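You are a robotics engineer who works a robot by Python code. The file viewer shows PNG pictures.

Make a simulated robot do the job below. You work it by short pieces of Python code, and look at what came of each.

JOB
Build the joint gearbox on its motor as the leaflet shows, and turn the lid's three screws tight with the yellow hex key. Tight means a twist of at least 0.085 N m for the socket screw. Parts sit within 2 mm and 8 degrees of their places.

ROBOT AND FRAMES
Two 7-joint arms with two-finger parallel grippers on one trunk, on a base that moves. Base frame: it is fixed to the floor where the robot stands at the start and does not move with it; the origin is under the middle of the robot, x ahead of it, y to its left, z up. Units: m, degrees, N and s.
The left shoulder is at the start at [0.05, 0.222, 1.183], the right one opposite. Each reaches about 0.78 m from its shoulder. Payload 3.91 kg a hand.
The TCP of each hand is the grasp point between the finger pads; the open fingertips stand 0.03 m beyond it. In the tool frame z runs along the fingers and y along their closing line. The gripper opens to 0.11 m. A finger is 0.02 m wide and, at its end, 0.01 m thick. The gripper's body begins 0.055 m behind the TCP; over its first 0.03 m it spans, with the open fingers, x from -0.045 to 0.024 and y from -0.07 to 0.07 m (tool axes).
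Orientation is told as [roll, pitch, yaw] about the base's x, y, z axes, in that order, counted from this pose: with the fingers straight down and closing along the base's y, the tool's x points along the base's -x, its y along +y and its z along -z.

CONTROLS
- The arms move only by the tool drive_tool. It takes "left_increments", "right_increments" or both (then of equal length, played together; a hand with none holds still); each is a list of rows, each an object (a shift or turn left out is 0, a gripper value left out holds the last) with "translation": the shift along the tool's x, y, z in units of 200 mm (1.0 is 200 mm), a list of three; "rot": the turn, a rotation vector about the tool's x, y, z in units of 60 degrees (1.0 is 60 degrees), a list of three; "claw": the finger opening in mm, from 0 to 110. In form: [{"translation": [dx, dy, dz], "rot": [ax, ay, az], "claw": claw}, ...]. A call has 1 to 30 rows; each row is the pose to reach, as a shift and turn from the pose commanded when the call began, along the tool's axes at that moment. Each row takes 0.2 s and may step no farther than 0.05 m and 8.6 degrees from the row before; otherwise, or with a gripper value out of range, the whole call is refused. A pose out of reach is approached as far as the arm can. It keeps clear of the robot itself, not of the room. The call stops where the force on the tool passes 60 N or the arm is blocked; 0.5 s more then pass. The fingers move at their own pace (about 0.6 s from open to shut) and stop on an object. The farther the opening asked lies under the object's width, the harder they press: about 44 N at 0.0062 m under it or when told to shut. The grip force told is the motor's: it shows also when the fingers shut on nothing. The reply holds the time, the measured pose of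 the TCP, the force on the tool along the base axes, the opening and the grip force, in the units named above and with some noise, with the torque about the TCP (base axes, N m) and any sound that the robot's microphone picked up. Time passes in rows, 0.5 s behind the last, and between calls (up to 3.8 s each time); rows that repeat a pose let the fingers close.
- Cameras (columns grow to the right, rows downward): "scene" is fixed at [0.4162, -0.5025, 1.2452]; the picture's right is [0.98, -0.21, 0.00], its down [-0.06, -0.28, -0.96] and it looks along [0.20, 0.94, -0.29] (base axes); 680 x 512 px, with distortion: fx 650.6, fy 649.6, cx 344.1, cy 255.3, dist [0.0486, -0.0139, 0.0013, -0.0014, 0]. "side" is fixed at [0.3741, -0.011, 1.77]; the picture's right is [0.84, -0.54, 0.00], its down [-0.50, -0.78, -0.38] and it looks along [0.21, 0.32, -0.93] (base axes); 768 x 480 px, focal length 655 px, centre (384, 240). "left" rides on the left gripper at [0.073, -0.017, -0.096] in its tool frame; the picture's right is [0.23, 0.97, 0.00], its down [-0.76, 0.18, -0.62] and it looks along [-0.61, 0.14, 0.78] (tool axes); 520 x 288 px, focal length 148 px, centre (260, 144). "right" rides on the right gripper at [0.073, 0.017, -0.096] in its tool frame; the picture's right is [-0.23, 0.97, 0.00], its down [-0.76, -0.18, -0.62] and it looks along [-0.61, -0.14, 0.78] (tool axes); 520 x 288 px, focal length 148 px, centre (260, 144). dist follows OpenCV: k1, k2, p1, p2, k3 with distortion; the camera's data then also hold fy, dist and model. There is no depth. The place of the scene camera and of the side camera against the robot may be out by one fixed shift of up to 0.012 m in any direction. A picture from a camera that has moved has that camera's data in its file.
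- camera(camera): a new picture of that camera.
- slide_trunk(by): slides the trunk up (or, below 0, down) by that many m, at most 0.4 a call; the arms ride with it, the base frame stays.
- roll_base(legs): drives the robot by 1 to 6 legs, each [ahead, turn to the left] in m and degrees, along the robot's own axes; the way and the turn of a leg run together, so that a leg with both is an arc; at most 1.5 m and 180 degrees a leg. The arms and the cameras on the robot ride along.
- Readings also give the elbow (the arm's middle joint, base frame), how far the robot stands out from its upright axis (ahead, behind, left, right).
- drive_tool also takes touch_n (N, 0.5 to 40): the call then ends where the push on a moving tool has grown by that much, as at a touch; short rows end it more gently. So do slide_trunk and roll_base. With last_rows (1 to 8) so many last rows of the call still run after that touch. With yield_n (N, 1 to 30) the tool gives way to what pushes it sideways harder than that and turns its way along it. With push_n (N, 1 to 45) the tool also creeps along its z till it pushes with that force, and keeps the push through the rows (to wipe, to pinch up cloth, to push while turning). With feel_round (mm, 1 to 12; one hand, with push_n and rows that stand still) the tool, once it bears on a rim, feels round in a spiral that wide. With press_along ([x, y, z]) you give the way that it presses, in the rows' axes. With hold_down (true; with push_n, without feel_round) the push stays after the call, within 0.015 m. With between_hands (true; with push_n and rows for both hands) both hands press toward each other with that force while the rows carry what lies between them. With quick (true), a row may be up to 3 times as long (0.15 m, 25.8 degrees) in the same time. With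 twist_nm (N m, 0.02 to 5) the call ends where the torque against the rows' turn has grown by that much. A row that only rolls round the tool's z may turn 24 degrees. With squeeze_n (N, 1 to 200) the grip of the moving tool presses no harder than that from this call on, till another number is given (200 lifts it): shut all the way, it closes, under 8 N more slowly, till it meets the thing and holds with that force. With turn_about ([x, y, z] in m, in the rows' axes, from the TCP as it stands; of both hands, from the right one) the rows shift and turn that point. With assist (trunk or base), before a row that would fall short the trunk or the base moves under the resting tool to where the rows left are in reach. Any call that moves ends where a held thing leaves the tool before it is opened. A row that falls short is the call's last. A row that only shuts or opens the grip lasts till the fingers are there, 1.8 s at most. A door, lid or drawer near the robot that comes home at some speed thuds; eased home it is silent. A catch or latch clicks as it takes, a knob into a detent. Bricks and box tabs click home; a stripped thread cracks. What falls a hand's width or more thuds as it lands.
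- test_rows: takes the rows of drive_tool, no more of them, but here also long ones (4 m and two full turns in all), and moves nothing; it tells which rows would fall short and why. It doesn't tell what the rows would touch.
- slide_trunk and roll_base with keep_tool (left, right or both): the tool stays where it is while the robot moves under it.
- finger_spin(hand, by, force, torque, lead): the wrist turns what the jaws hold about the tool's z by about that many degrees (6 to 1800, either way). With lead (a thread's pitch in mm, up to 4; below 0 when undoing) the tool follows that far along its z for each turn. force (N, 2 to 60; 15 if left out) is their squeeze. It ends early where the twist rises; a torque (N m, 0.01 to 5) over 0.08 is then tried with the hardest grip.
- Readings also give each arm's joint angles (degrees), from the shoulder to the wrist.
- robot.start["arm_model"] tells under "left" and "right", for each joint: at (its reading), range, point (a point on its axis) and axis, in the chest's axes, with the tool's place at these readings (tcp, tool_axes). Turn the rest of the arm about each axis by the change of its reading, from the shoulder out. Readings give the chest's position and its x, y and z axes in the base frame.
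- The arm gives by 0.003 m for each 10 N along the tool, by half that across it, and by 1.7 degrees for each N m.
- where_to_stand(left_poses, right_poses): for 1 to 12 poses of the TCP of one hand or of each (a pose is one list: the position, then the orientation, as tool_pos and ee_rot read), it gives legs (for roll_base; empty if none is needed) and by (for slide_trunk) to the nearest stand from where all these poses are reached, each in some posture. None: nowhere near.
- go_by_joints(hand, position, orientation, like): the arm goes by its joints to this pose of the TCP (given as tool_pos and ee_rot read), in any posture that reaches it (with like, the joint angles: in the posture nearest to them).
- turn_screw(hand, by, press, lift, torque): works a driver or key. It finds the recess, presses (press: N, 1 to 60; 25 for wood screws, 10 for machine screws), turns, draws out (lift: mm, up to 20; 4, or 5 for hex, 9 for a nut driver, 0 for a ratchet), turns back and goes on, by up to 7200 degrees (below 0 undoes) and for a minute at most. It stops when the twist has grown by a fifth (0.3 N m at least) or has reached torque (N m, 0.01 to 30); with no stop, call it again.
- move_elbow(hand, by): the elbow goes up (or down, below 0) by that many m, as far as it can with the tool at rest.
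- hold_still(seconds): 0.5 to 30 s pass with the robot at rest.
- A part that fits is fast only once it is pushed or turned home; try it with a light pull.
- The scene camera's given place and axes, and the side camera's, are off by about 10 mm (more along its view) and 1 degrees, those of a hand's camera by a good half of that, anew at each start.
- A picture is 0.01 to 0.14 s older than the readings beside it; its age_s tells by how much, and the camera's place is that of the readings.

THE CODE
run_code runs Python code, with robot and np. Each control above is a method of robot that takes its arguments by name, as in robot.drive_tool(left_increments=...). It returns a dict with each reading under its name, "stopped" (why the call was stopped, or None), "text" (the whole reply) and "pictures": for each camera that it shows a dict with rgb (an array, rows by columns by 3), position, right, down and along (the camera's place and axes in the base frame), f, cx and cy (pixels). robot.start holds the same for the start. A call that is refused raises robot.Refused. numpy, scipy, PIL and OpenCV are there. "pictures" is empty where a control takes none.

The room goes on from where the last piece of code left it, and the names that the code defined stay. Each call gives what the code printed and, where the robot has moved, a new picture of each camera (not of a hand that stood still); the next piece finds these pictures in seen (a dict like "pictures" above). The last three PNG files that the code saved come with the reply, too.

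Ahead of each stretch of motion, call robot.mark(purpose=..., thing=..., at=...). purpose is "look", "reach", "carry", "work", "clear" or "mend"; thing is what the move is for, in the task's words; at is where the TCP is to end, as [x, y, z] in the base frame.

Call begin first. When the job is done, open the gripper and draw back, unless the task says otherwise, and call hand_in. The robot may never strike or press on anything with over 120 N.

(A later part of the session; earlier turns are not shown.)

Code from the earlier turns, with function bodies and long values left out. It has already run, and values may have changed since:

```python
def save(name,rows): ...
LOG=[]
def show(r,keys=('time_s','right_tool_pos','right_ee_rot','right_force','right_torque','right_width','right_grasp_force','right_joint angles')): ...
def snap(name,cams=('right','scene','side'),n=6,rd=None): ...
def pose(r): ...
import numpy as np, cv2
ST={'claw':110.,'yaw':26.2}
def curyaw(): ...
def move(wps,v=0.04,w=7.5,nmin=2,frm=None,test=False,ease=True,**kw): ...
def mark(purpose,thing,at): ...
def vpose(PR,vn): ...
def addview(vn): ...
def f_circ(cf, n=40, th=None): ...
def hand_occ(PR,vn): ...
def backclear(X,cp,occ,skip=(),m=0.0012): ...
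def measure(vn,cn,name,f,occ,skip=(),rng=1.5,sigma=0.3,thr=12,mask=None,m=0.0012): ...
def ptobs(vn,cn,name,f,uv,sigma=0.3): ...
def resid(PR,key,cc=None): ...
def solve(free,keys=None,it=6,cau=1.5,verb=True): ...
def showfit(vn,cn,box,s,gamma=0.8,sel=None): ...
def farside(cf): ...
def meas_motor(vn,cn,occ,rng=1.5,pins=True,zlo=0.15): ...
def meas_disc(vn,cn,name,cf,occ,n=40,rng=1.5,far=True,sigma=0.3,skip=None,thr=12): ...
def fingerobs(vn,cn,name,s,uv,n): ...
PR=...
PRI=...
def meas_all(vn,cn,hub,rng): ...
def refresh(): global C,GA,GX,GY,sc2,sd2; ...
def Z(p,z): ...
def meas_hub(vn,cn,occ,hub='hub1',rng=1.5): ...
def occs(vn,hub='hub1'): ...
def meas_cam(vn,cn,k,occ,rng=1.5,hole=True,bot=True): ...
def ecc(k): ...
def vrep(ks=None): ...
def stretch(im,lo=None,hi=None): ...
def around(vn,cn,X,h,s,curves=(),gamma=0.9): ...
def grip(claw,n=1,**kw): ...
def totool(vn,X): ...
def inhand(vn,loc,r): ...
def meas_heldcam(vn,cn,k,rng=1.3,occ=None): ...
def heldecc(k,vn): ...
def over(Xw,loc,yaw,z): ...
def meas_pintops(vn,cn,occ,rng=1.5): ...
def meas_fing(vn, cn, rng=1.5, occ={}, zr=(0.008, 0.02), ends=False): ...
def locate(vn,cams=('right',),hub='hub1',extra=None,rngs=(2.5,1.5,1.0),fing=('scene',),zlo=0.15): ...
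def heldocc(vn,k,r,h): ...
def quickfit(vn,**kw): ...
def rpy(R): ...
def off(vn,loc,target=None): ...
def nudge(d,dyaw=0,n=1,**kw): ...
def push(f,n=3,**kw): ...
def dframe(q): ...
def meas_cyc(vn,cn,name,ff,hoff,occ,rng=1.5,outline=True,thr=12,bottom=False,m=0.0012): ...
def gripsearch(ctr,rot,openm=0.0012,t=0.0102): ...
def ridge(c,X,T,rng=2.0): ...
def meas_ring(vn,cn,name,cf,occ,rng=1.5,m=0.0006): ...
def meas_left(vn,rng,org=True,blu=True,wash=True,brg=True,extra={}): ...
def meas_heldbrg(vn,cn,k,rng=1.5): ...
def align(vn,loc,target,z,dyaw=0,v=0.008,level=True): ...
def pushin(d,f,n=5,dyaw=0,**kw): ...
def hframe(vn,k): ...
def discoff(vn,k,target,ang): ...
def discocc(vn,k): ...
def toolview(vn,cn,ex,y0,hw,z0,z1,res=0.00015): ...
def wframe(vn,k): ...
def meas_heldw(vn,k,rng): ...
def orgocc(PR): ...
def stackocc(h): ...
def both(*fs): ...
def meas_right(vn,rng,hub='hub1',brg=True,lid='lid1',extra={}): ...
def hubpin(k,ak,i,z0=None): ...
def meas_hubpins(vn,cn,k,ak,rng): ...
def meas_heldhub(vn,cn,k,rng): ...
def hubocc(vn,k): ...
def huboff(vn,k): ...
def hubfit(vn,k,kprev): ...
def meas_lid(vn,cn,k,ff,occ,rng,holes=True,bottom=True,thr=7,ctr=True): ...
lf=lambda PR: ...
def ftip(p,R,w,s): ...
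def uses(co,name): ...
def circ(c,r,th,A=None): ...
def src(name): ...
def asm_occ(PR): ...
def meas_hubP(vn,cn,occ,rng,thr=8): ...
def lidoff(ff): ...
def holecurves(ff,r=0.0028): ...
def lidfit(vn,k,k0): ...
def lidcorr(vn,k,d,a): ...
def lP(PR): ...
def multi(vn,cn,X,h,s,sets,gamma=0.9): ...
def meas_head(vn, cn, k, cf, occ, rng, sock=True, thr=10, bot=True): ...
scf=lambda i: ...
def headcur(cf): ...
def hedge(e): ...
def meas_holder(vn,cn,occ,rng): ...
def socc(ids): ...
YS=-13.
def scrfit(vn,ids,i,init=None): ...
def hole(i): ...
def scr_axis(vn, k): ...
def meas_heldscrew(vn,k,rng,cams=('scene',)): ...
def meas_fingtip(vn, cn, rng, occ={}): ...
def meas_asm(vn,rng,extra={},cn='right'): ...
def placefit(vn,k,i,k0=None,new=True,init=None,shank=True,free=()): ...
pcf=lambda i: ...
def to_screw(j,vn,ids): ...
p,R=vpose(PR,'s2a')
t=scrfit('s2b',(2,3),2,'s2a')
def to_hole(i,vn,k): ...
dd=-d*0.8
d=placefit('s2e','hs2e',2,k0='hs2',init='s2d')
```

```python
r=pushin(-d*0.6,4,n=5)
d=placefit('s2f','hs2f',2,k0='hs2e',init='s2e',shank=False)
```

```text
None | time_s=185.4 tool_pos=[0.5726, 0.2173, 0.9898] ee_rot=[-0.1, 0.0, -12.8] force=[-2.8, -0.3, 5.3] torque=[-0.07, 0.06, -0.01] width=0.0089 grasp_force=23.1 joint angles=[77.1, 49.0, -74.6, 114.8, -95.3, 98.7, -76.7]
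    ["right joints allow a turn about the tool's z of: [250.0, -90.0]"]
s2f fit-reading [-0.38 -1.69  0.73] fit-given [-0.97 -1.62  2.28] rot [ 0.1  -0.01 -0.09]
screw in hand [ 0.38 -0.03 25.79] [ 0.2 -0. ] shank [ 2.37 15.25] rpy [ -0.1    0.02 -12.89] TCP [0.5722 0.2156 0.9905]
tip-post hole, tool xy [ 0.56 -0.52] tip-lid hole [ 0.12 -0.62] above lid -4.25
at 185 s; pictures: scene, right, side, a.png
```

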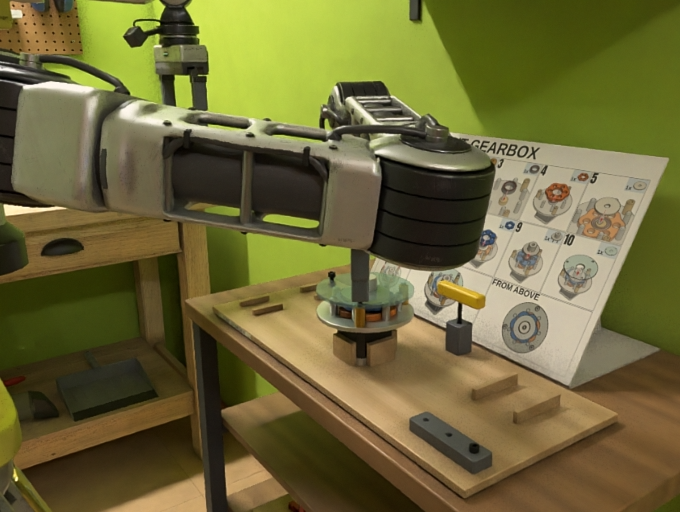

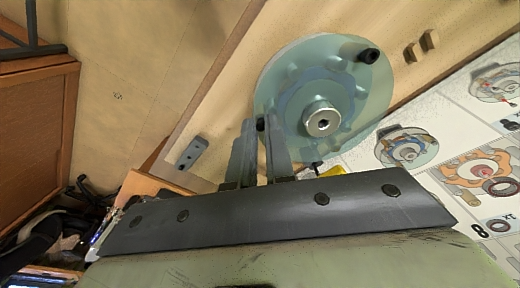

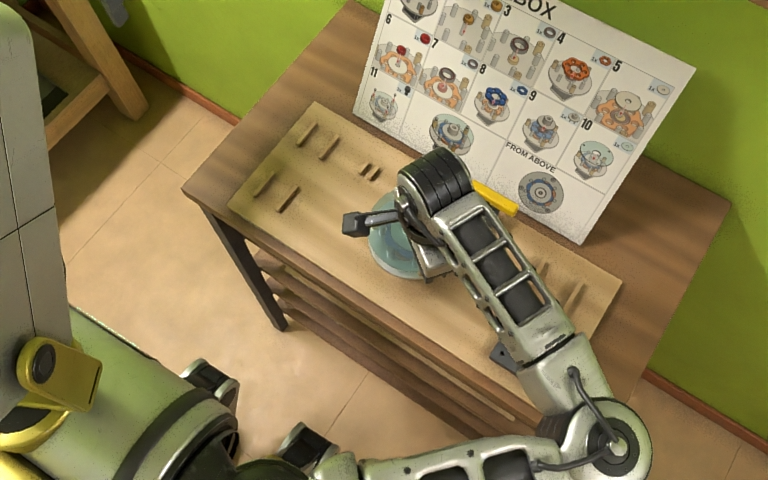

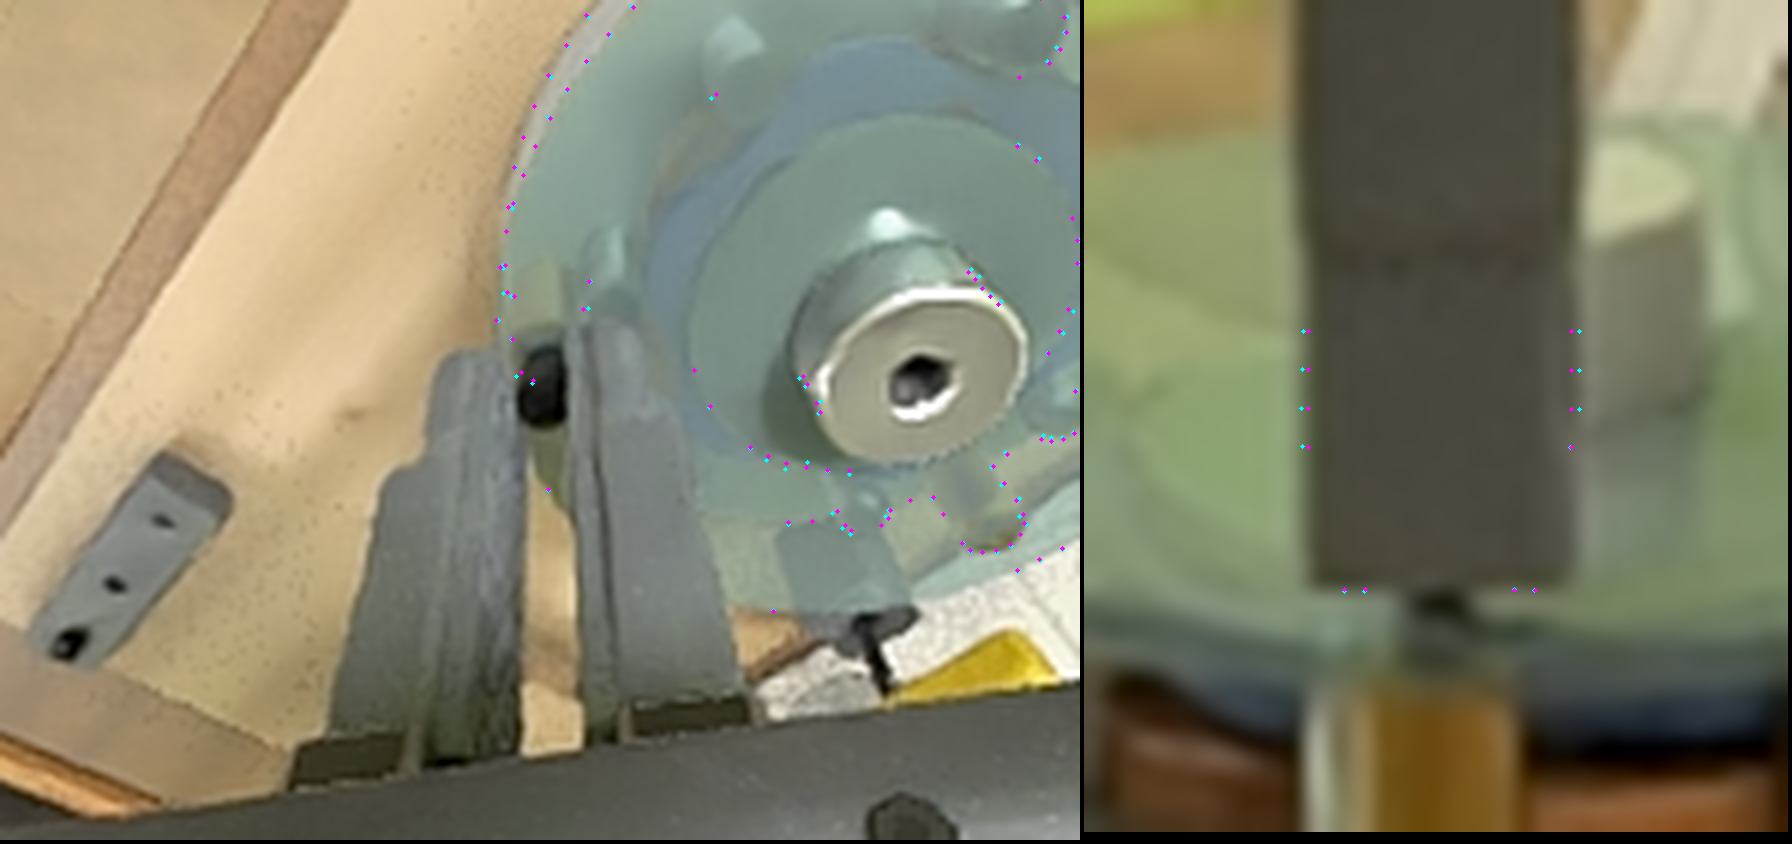

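```python
def spin_start(i,vn):
    p,R=pose(LOG[-1]);j0=LOG[-1]['right_joint angles'][6];y0=curyaw()
    mark('work','screw',p-[0,0,0.0015])
    r=robot.finger_spin(hand='right',by=540,force=15,lead=1.0);LOG.append(r);show(r)
    ST['claw']=r['right_width']*1e3;ST['yaw']=y0-(r['right_joint angles'][6]-j0);ST['yaw']=curyaw();print('yaw',ST['yaw'])
    snap(vn);addview(vn);k='P%d'%i
    PR[k]=np.r_[hole(i)[:2],0.9633];PRI[k]=(PR[k].copy(),np.array([.0004,.0004,.003]))
    for rng in (3,2,1.2,1.0):
        meas_asm(vn,rng);meas_fing(vn,'scene',rng,{'boss':asm_occ(PR)['boss']});meas_fingtip(vn,'scene',rng)
        meas_head(vn,'right',k,pcf(i),hand_occ(PR,vn),min(rng,1.5),bot=False)
        solve(['v_'+vn,k],verb=False)
    vrep([vn]);print(PR[k],PR[k]-hole(i),totool(vn,PR[k]),vpose(PR,vn)[0])
    save('a.png',[[showfit(vn,'right',(150,0,390,190),4),around(vn,'right',PR[k],15,24,headcur(pcf(i)),gamma=0.6)]])
spin_start(2,'s2g')
```

```text
None | time_s=211.2 tool_pos=[0.5725, 0.2156, 0.9883] ee_rot=[0.4, 0.1, 167.5] force=[-0.1, 0.7, 0.3] torque=[-0.02, 0.0, 0.01] width=0.0165 grasp_force=0.0 joint angles=[65.2, 45.5, -60.1, 114.9, -101.4, 107.8, 101.8]
    ['fingers rolled: 540.0', 'strokes: 4']
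yaw -192.50069814268855
s2g fit-reading [0.19 0.11 0.42] fit-given [-0.25  2.26  0.48] rot [-0.04  0.02 -0.13]
[0.5722 0.2159 0.9636] [-0.0003 -0.0001  0.0098] [-0.0007 -0.0002  0.0252] [0.5727 0.2157 0.9887]
at 211 s; pictures: scene, right, side, a.png
```

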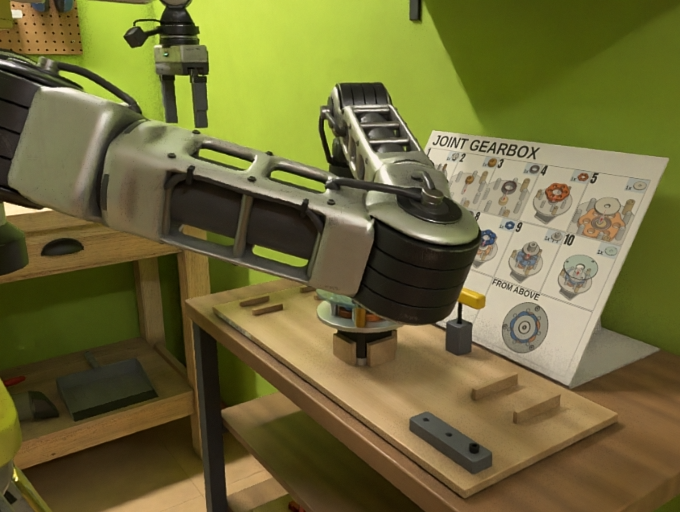

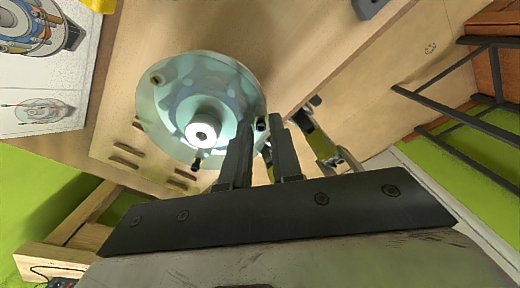

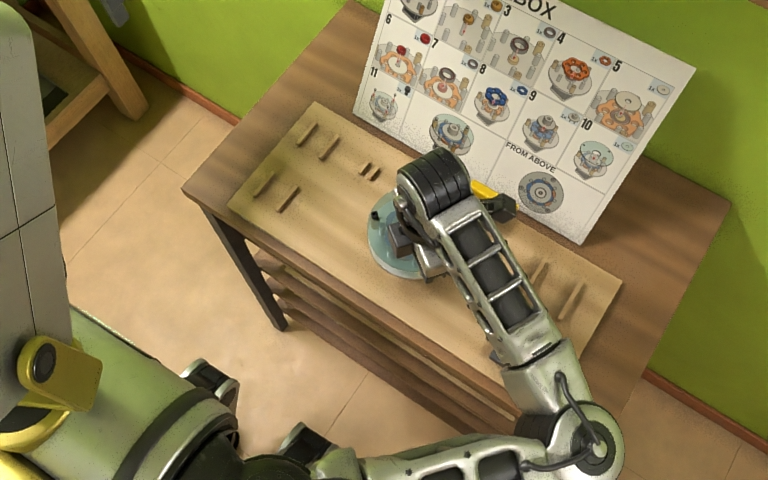

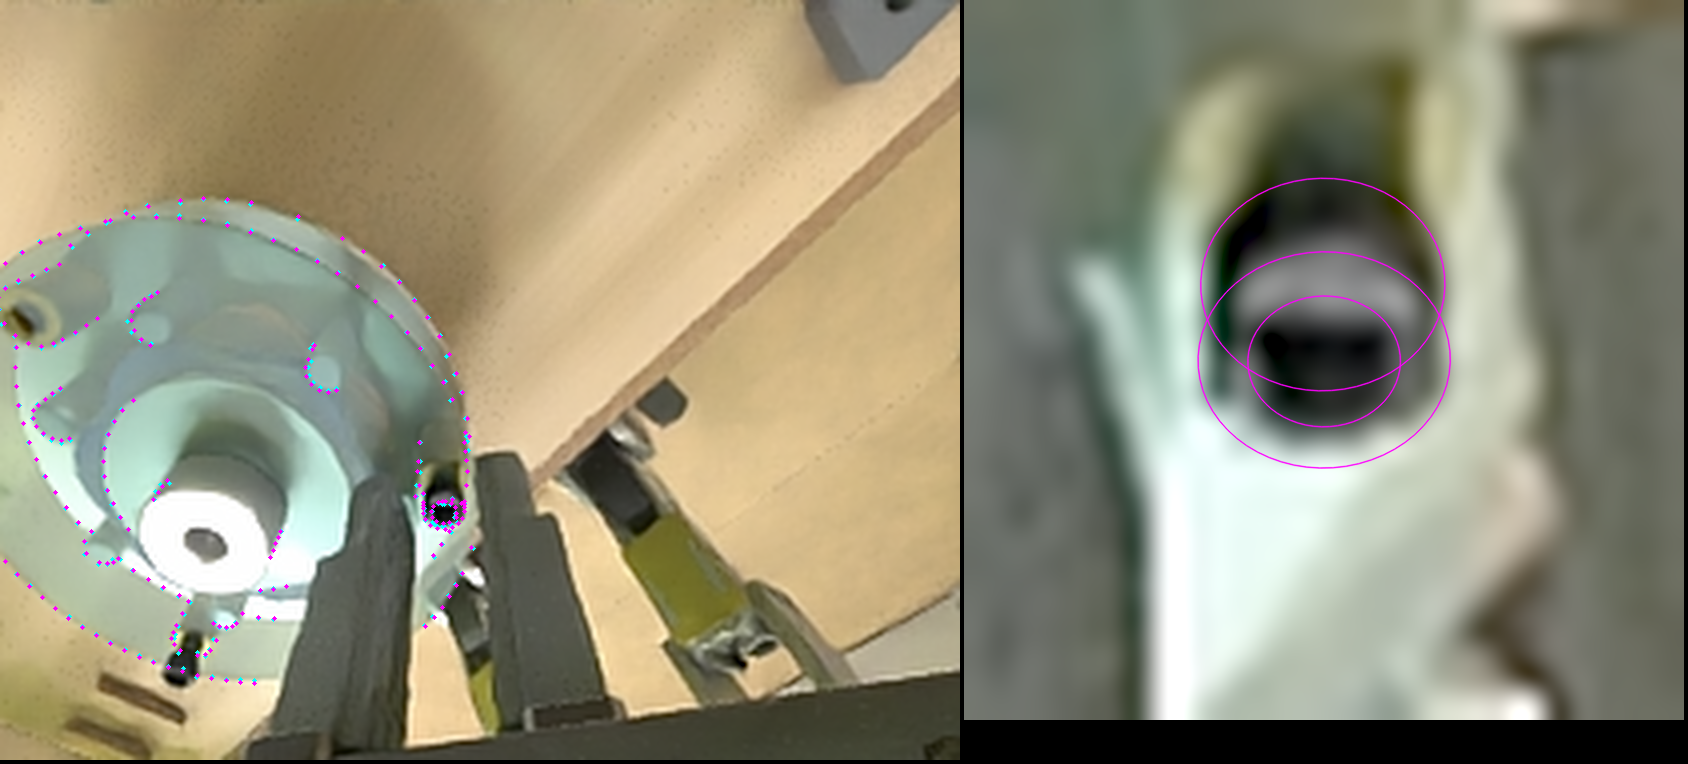

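```python
print(LOG[-1]['right_elbow'])
p,R=pose(LOG[-1]);y0=curyaw()
tgt=Z(PR['s3'],0.9185)
mark('reach','screw',Z(tgt,0.908))
D=tgt-p;dy=YS-y0
r=move([(Z(p,1.003),y0+dy*0.02,20),(Z(p+D*0.08,1.015),y0+dy*0.15,20),(Z(p+D*0.6,1.0),y0+dy*0.62,20),(Z(p+D*0.98,0.95),y0+dy*0.96,20),(tgt,YS,20)],w=7.7)
print(r['right_elbow'])
```

```text
[0.5476, -0.0599, 1.0984]
None | time_s=216.5 tool_pos=[0.6386, 0.0098, 0.9186] ee_rot=[0.0, -0.4, -13.0] force=[0.0, -0.8, -0.1] torque=[0.03, -0.02, -0.02] width=0.0195 grasp_force=0.0 joint angles=[57.6, 82.4, -69.7, 110.3, -98.2, 80.3, -113.1]
    ["right joints allow a turn about the tool's z of: [280.0, -60.0]"]
[0.4549, -0.2081, 1.1563]
at 216 s; pictures: scene, right, side
```

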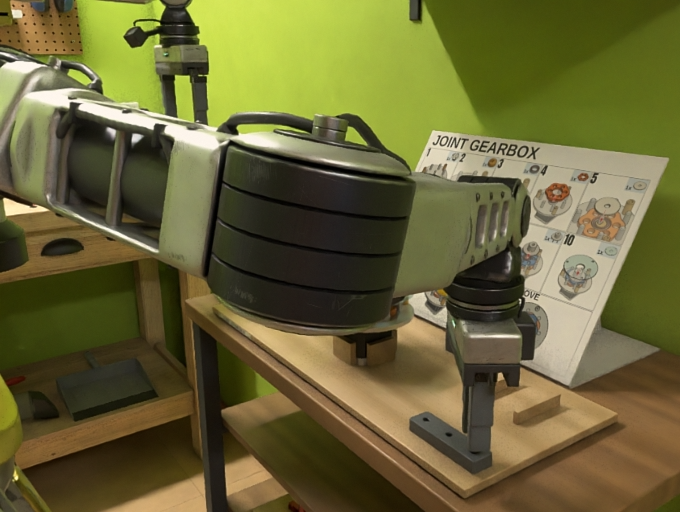

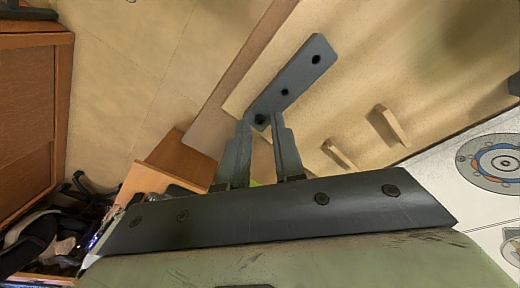

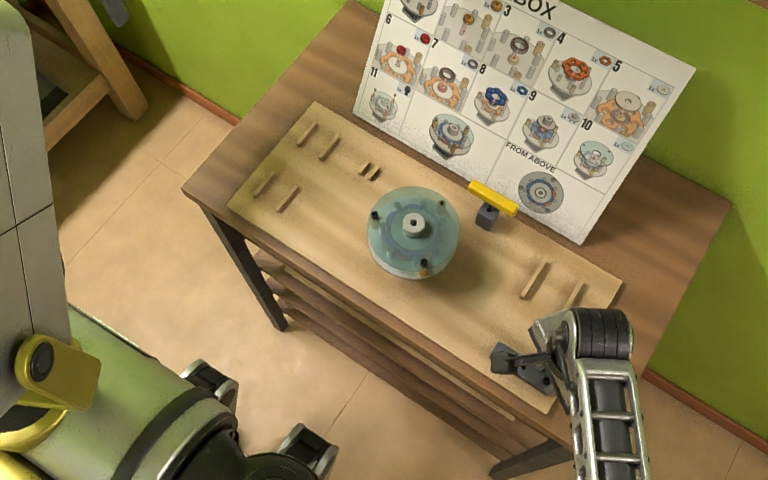

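```python
t=scrfit('s3a',(3,),3)
p,R=vpose(PR,'s3a')
if np.hypot(t[0],t[1])<0.004:
    d=R@np.array([(t[0]+0.0004)*0.72,t[1]*0.7,0]);d[2]=-(t[2]-0.0257)
    r=nudge(d,n=2)
    t=scrfit('s3b',(3,),3,'s3a')
```

```text
s3a fit-reading [-0.46  0.49 -1.13] fit-given [-0.94 -0.93 -0.55] rot [-0.03 -0.03 -0.01]
head top in tool [ 1.33 -1.13 35.03] [ -0.01  -0.3  -12.84]
None | time_s=217.2 tool_pos=[0.6364, 0.0095, 0.9096] ee_rot=[0.1, -0.1, -12.9] force=[-0.9, 0.5, -0.8] torque=[-0.01, 0.04, 0.0] width=0.0195 grasp_force=0.1 joint angles=[56.8, 82.2, -70.1, 110.2, -98.8, 79.1, -112.8]
    ["right joints allow a turn about the tool's z of: [280.0, -60.0]"]
s3b fit-reading [-0.42  1.05  0.98] fit-given [-1.22 -1.19  0.76] rot [-0.01 -0.02 -0.02]
head top in tool [-0.98 -0.96 28.14] [  0.1   -0.07 -12.96]
at 217 s; pictures: scene, right, side, a.png
```

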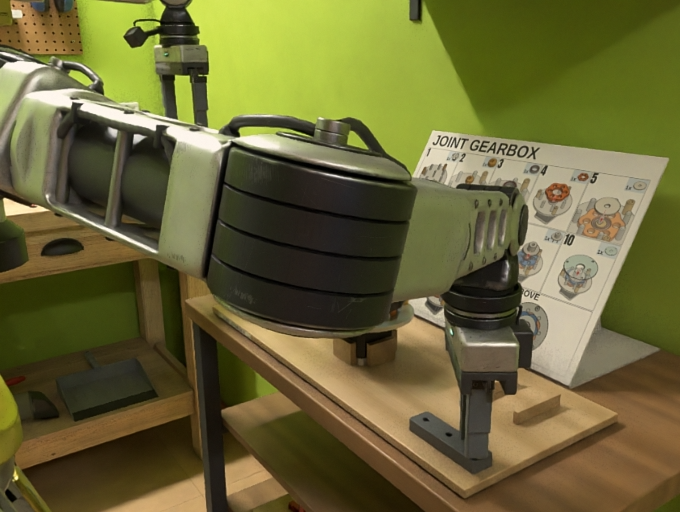

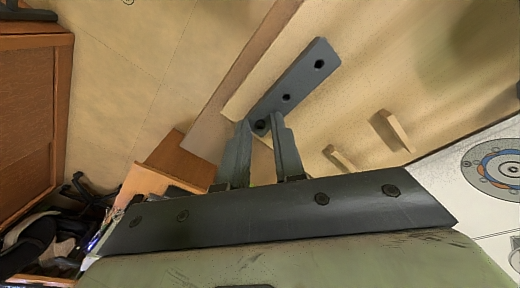

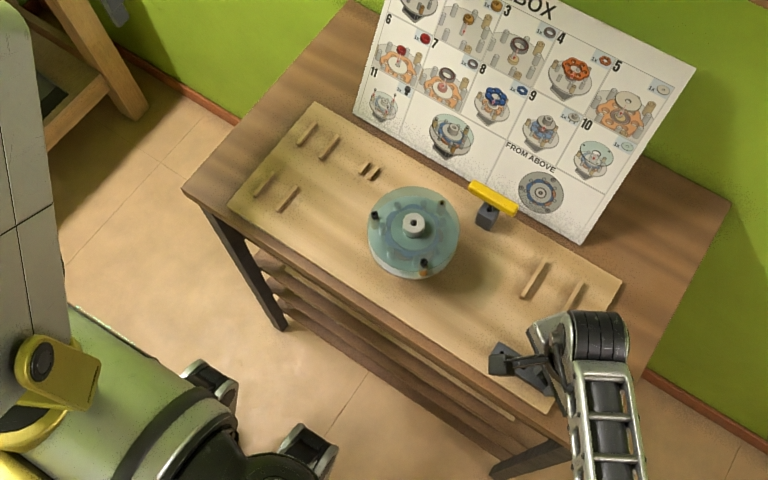

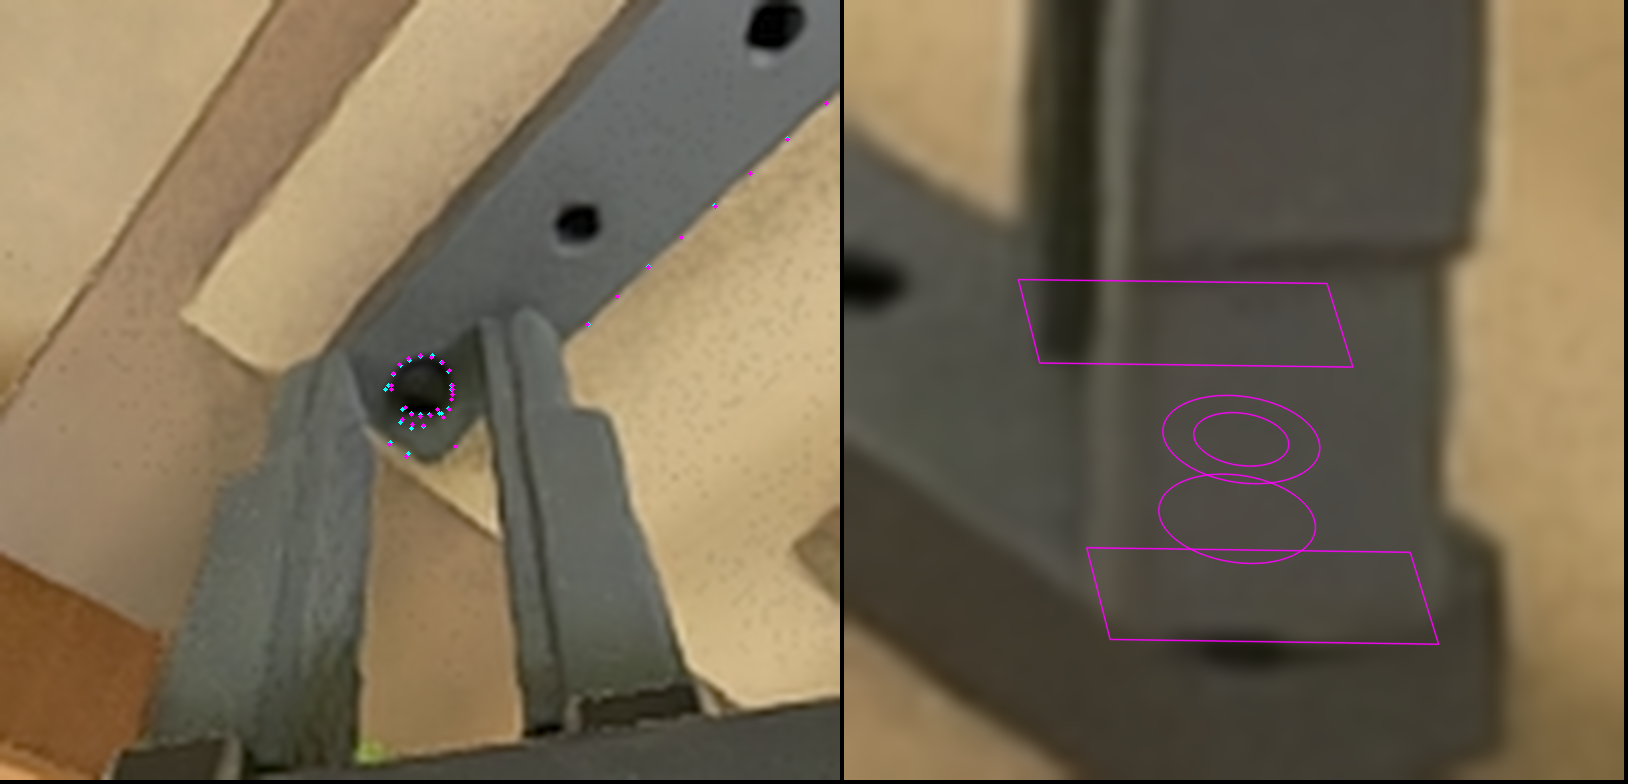

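```python
PR['hr']=np.array([0.0031]);PRI['hr']=(PR['hr'].copy(),0.0004)
for vn in ('s3a','s3b'):
    for rng in (2,1.2,1.0):
        o=hand_occ(PR,vn)
        for j in (1,2): measure(vn,'right','hh%d'%j,f_circ(lambda PR,j=j:(np.r_[PR['s%d'%j],PR['hold'][2]-0.0003],PR['hr'][0]),14),o,(),rng,0.35,12)
        meas_head(vn,'right','S3',scf(3),o,rng);meas_fingtip(vn,'scene',rng)
        solve(['v_'+vn,'hr'],verb=False)
    vrep([vn]);t=totool(vn,np.r_[PR['s3'],PR['sd'][1]]);print(np.round(t*1e3,2),PR['hr'])
p,R=vpose(PR,'s3b')
d=R@np.array([(t[0]+0.0004)*0.7,t[1]*0.7,0]);d[2]=-(t[2]-0.0255)*0.9
print(d)
if -0.004<d[2]<-0.001:
    r=nudge(d)
    t=scrfit('s3c',(3,),3,'s3b')
```

```text
s3a fit-reading [-0.37  0.32 -1.07] fit-given [-0.84 -1.11 -0.5 ] rot [ 0.01 -0.02 -0.09]
[ 1.45 -1.01 35.08] [0.0032]
s3b fit-reading [-0.33  0.82  1.13] fit-given [-1.13 -1.42  0.91] rot [ 0.01 -0.02 -0.05]
[-0.85 -0.76 28.29] [0.0032]
[ 0.0002 -0.0006 -0.0025]
None | time_s=217.7 tool_pos=[0.6356, 0.0089, 0.9066] ee_rot=[0.1, -0.1, -13.0] force=[0.3, -0.3, -0.7] torque=[0.01, -0.04, 0.0] width=0.0195 grasp_force=0.0 joint angles=[56.4, 82.2, -70.3, 110.1, -99.0, 78.6, -112.9]
    ["right joints allow a turn about the tool's z of: [280.0, -60.0]"]
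s3c fit-reading [-0.03  0.6   1.53] fit-given [-0.94 -1.21  1.11] rot [-0.   -0.02 -0.05]
head top in tool [-1.09  0.2  25.69] [  0.02  -0.2  -12.93]
at 218 s; pictures: scene, side, a.png
```

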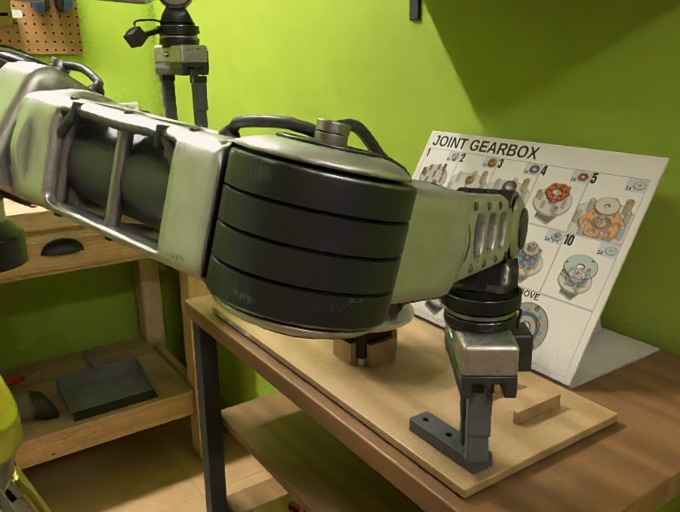

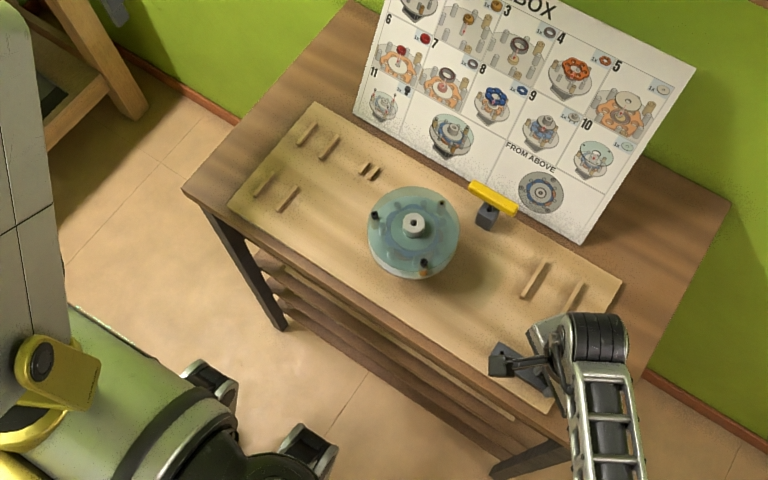

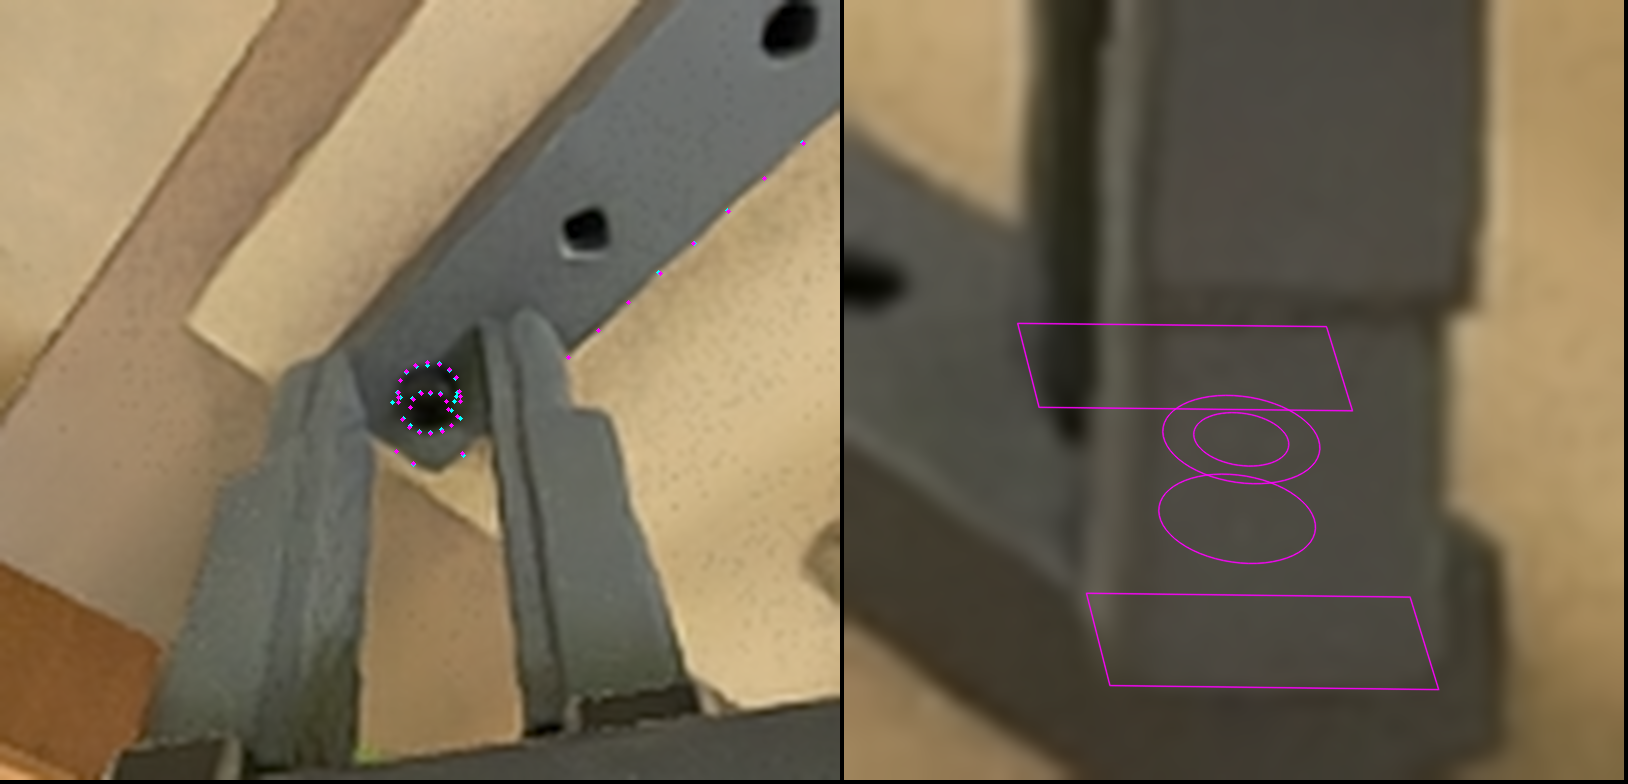

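```python
d=to_hole(0,'s3d','hs3');print(LOG[-1]['right_elbow'])
```

```text
None | time_s=218.5 tool_pos=[0.6355, 0.0088, 0.9066] ee_rot=[0.1, -0.1, -13.0] force=[0.0, 0.4, 0.1] torque=[-0.01, 0.02, 0.0] width=0.009 grasp_force=23.4 joint angles=[56.4, 82.3, -70.3, 110.1, -99.0, 78.6, -112.9]
    ["right joints allow a turn about the tool's z of: [280.0, -60.0]"]
None | time_s=221.5 tool_pos=[0.6446, 0.2786, 1.001] ee_rot=[0.0, -0.1, -13.0] force=[0.3, 0.4, 0.8] torque=[0.0, -0.03, 0.0] width=0.0089 grasp_force=23.6 joint angles=[80.6, 34.8, -73.9, 89.8, -98.0, 100.6, -87.7]
    ["right joints allow a turn about the tool's z of: [260.0, -80.0]"]
s3d fit-reading [0.11 0.21 0.07] fit-given [-0.87 -0.02  0.79] rot [ 0.08 -0.01 -0.07]
screw in hand [-0.66 -0.03 25.73] [-0.2 -0. ] shank [ 2.37 15.25] rpy [  0.09  -0.05 -13.03] TCP [0.6447 0.2788 1.0011]
tip-post hole, tool xy [-0.23  1.51] tip-lid hole [-0.68  1.42] above lid 6.36
[0.571, 0.0041, 1.1405]
at 221 s; pictures: scene, right, side, a.png
```

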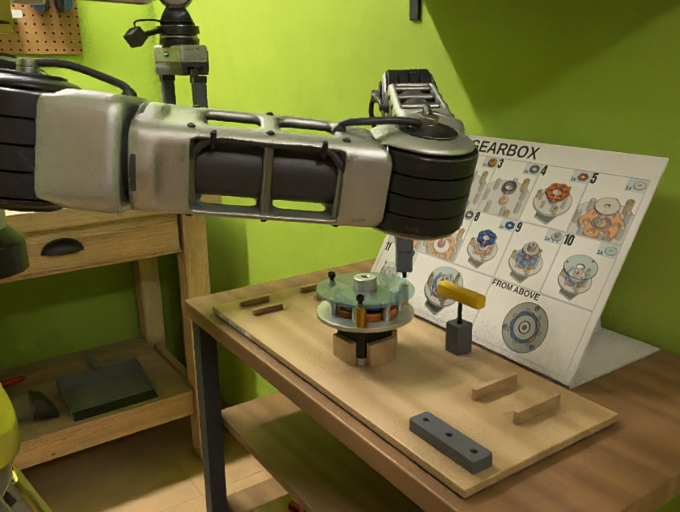

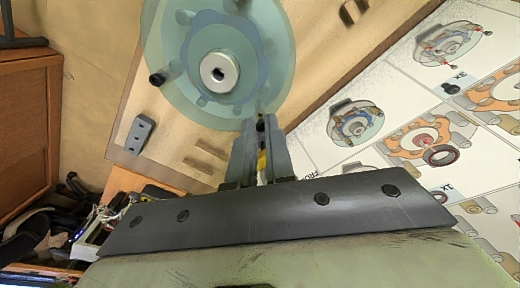

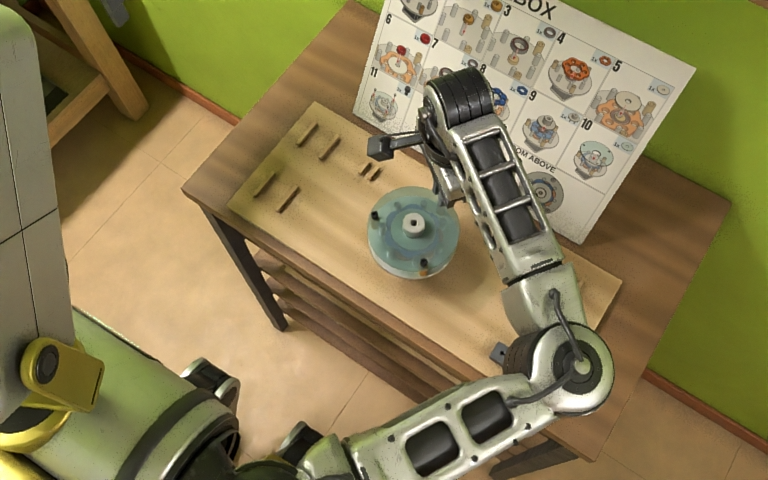

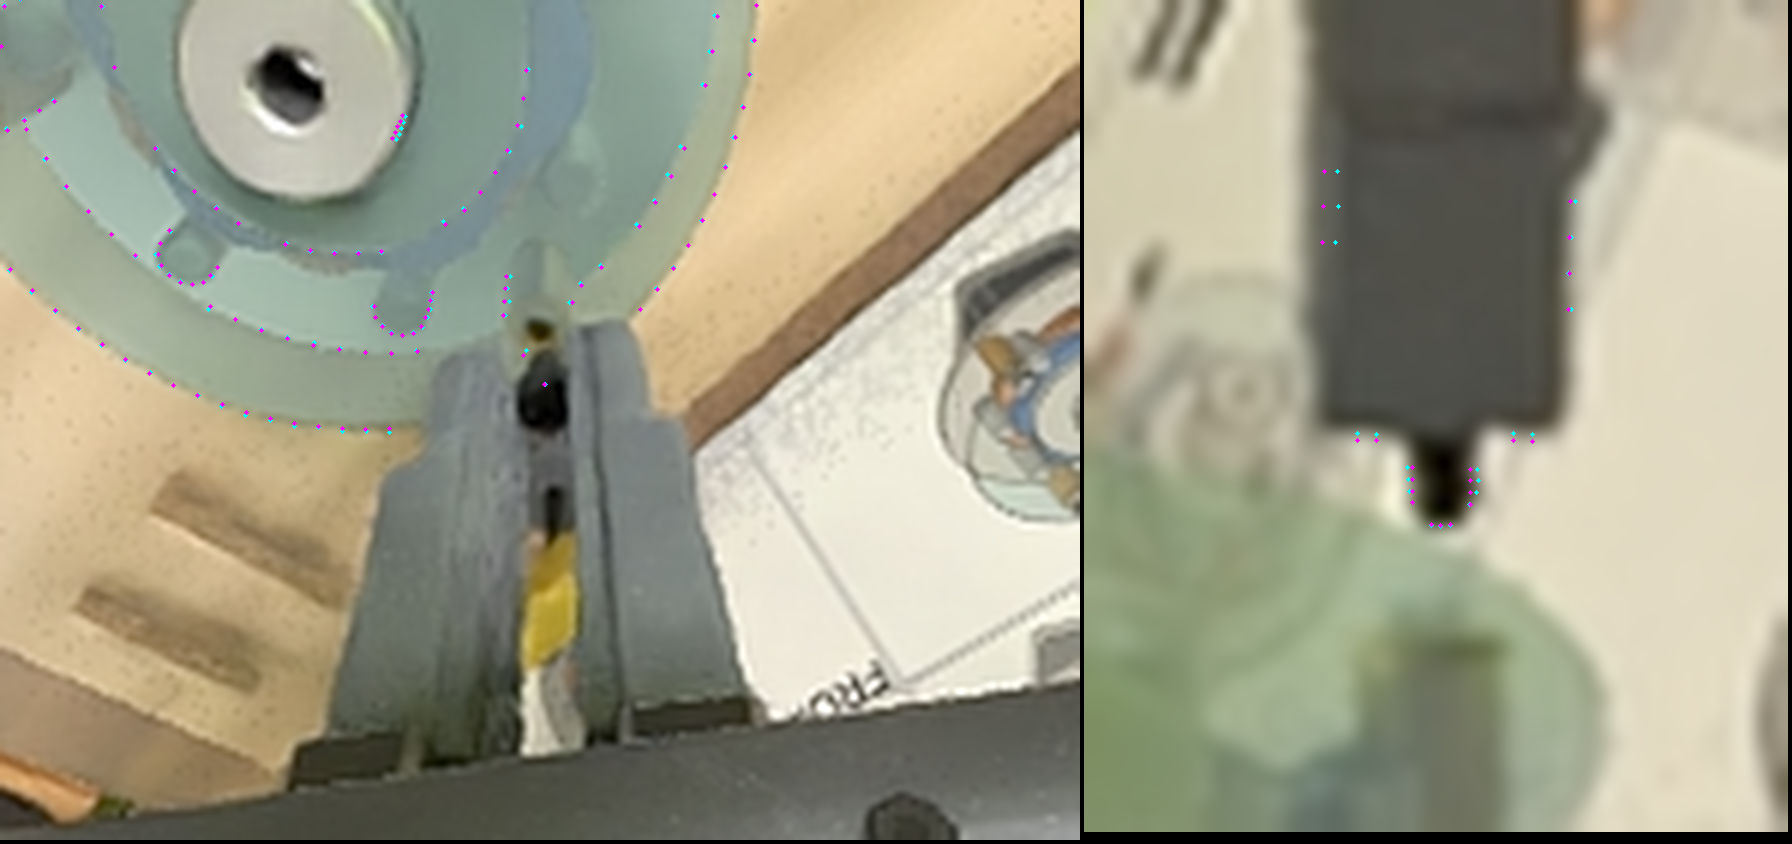

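```python
dd=-d*0.7;dd[2]=-(d[2]-0.0021)
r=nudge(dd)
d=placefit('s3e','hs3e',0,k0='hs3',init='s3d')
if np.hypot(d[0],d[1])<0.0014 and d[2]>0:
    r=pushin(-d*0.65,4,n=5 if d[2]<0.0016 else 6)
    d=placefit('s3f','hs3f',0,k0='hs3e',init='s3e',shank=False)
```

```text
None | time_s=222.1 tool_pos=[0.6442, 0.2778, 0.995] ee_rot=[0.1, -0.2, -13.0] force=[-0.9, -0.2, -1.1] torque=[-0.01, 0.02, 0.04] width=0.0089 grasp_force=23.6 joint angles=[80.1, 35.2, -74.1, 90.2, -98.3, 100.0, -87.7]
    ["right joints allow a turn about the tool's z of: [260.0, -80.0]"]
s3e fit-reading [ 0.03 -0.47  1.27] fit-given [-1.64 -1.47  0.91] rot [ 0.04 -0.02 -0.08]
screw in hand [-1.25 -0.04 25.89] [-0.4 -0. ] shank [ 2.37 15.25] rpy [  0.17  -0.16 -13.05] TCP [0.6442 0.2773 0.9963]
tip-post hole, tool xy [-0.81  0.01] tip-lid hole [-1.25 -0.09] above lid 1.39
None | time_s=223.3 tool_pos=[0.6437, 0.2779, 0.9902] ee_rot=[0.2, -0.2, -13.0] force=[-0.7, -1.3, 4.1] torque=[-0.03, 0.0, -0.06] width=0.0089 grasp_force=24.0 joint angles=[79.5, 35.3, -74.4, 90.3, -98.8, 99.3, -87.7]
    ["right joints allow a turn about the tool's z of: [260.0, -80.0]"]
s3f fit-reading [ 0.02 -0.07  0.12] fit-given [-0.13 -0.07  1.11] rot [0.09 0.06 0.  ]
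screw in hand [-1.25 -0.04 25.89] [-0.4 -0. ] shank [ 2.37 15.25] rpy [  0.11  -0.09 -13.  ] TCP [0.6437 0.2778 0.9903]
tip-post hole, tool xy [-0.15  0.32] tip-lid hole [-0.59  0.22] above lid -4.56
at 223 s; pictures: scene, right, side, a.png
```

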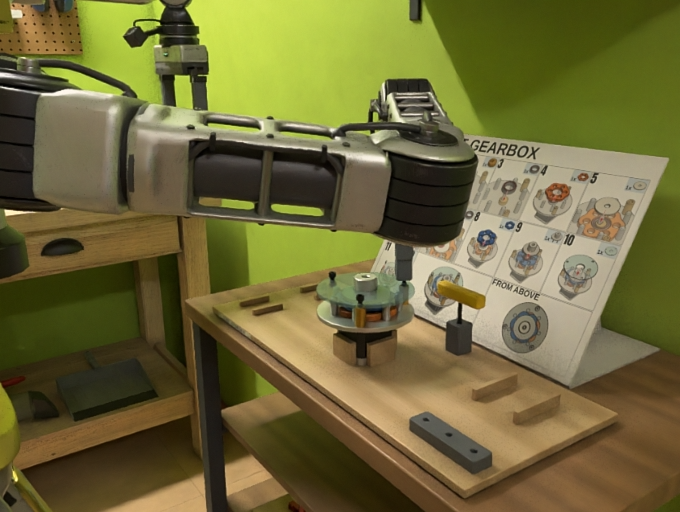

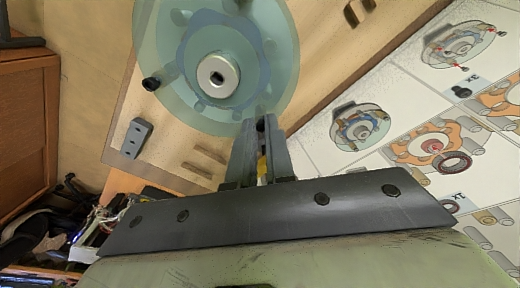

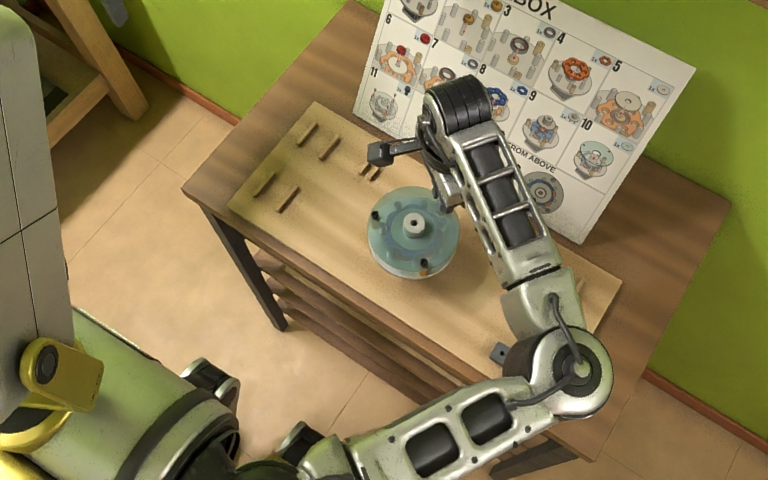

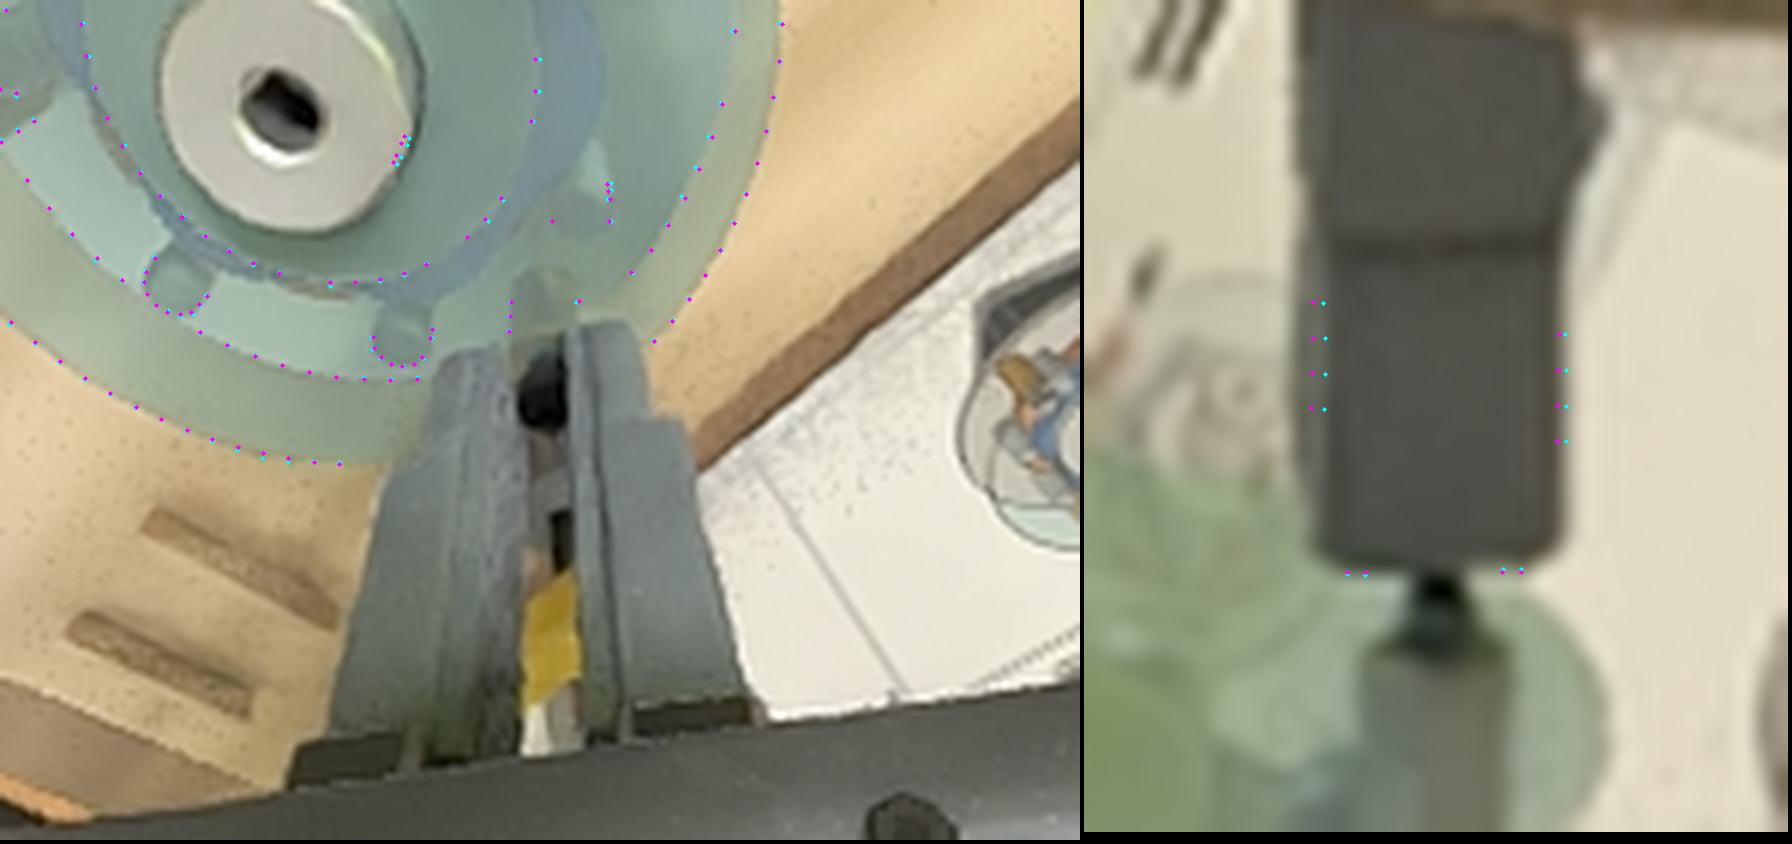

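```python
p,R=pose(LOG[-1]);mark('work','screw',p-[0,0,0.0015])
def stroke(ang,about,step=16.,**kw):
    for st in (step,8.4):
        n=int(np.ceil(abs(ang)/st));y0=curyaw()
        rows=[{'rot':[0,0,ang*(i+1)/n/60]} for i in range(n)]
        try:
            r=robot.drive_tool(right_increments=rows,**({'turn_about':list(map(float,about))} if about is not None else {}),**kw)
        except robot.Refused as e:
            print('refused',e);continue
        j0=LOG[-1]['right_joint angles'][6];LOG.append(r);ST['yaw']=y0-(r['right_joint angles'][6]-j0);ST['yaw']=curyaw();show(r);print('yaw',ST['yaw']);return r
r=stroke(228,[-0.0009,0,0.03],push_n=4,twist_nm=0.25)
print(r['right_elbow'])
d=placefit('s3g','hs3g',0,k0='hs3e',shank=False)
```

```text
None | time_s=226.8 tool_pos=[0.6458, 0.2758, 0.9894] ee_rot=[-0.1, 0.1, 118.9] force=[-0.7, -0.5, 3.4] torque=[-0.01, 0.02, 0.01] width=0.0089 grasp_force=23.5 joint angles=[70.6, 32.3, -61.3, 90.0, -107.2, 107.3, 138.3]
    ["right joints allow a turn about the tool's z of: [30.0, -310.0]"]
yaw -241.09982546698618
[0.5658, 0.0138, 1.098]
s3g fit-reading [-0.82  0.29  0.07] fit-given [1.11 1.16 0.03] rot [-0.   -0.06 -0.05]
screw in hand [-1.25 -0.04 25.89] [-0.4 -0. ] shank [ 2.37 15.25] rpy [ -0.14   0.01 118.68] TCP [0.645  0.2761 0.9895]
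tip-post hole, tool xy [-0.27  0.35] tip-lid hole [0.09 0.08] above lid -5.41
at 227 s; pictures: scene, right, side, a.png
```

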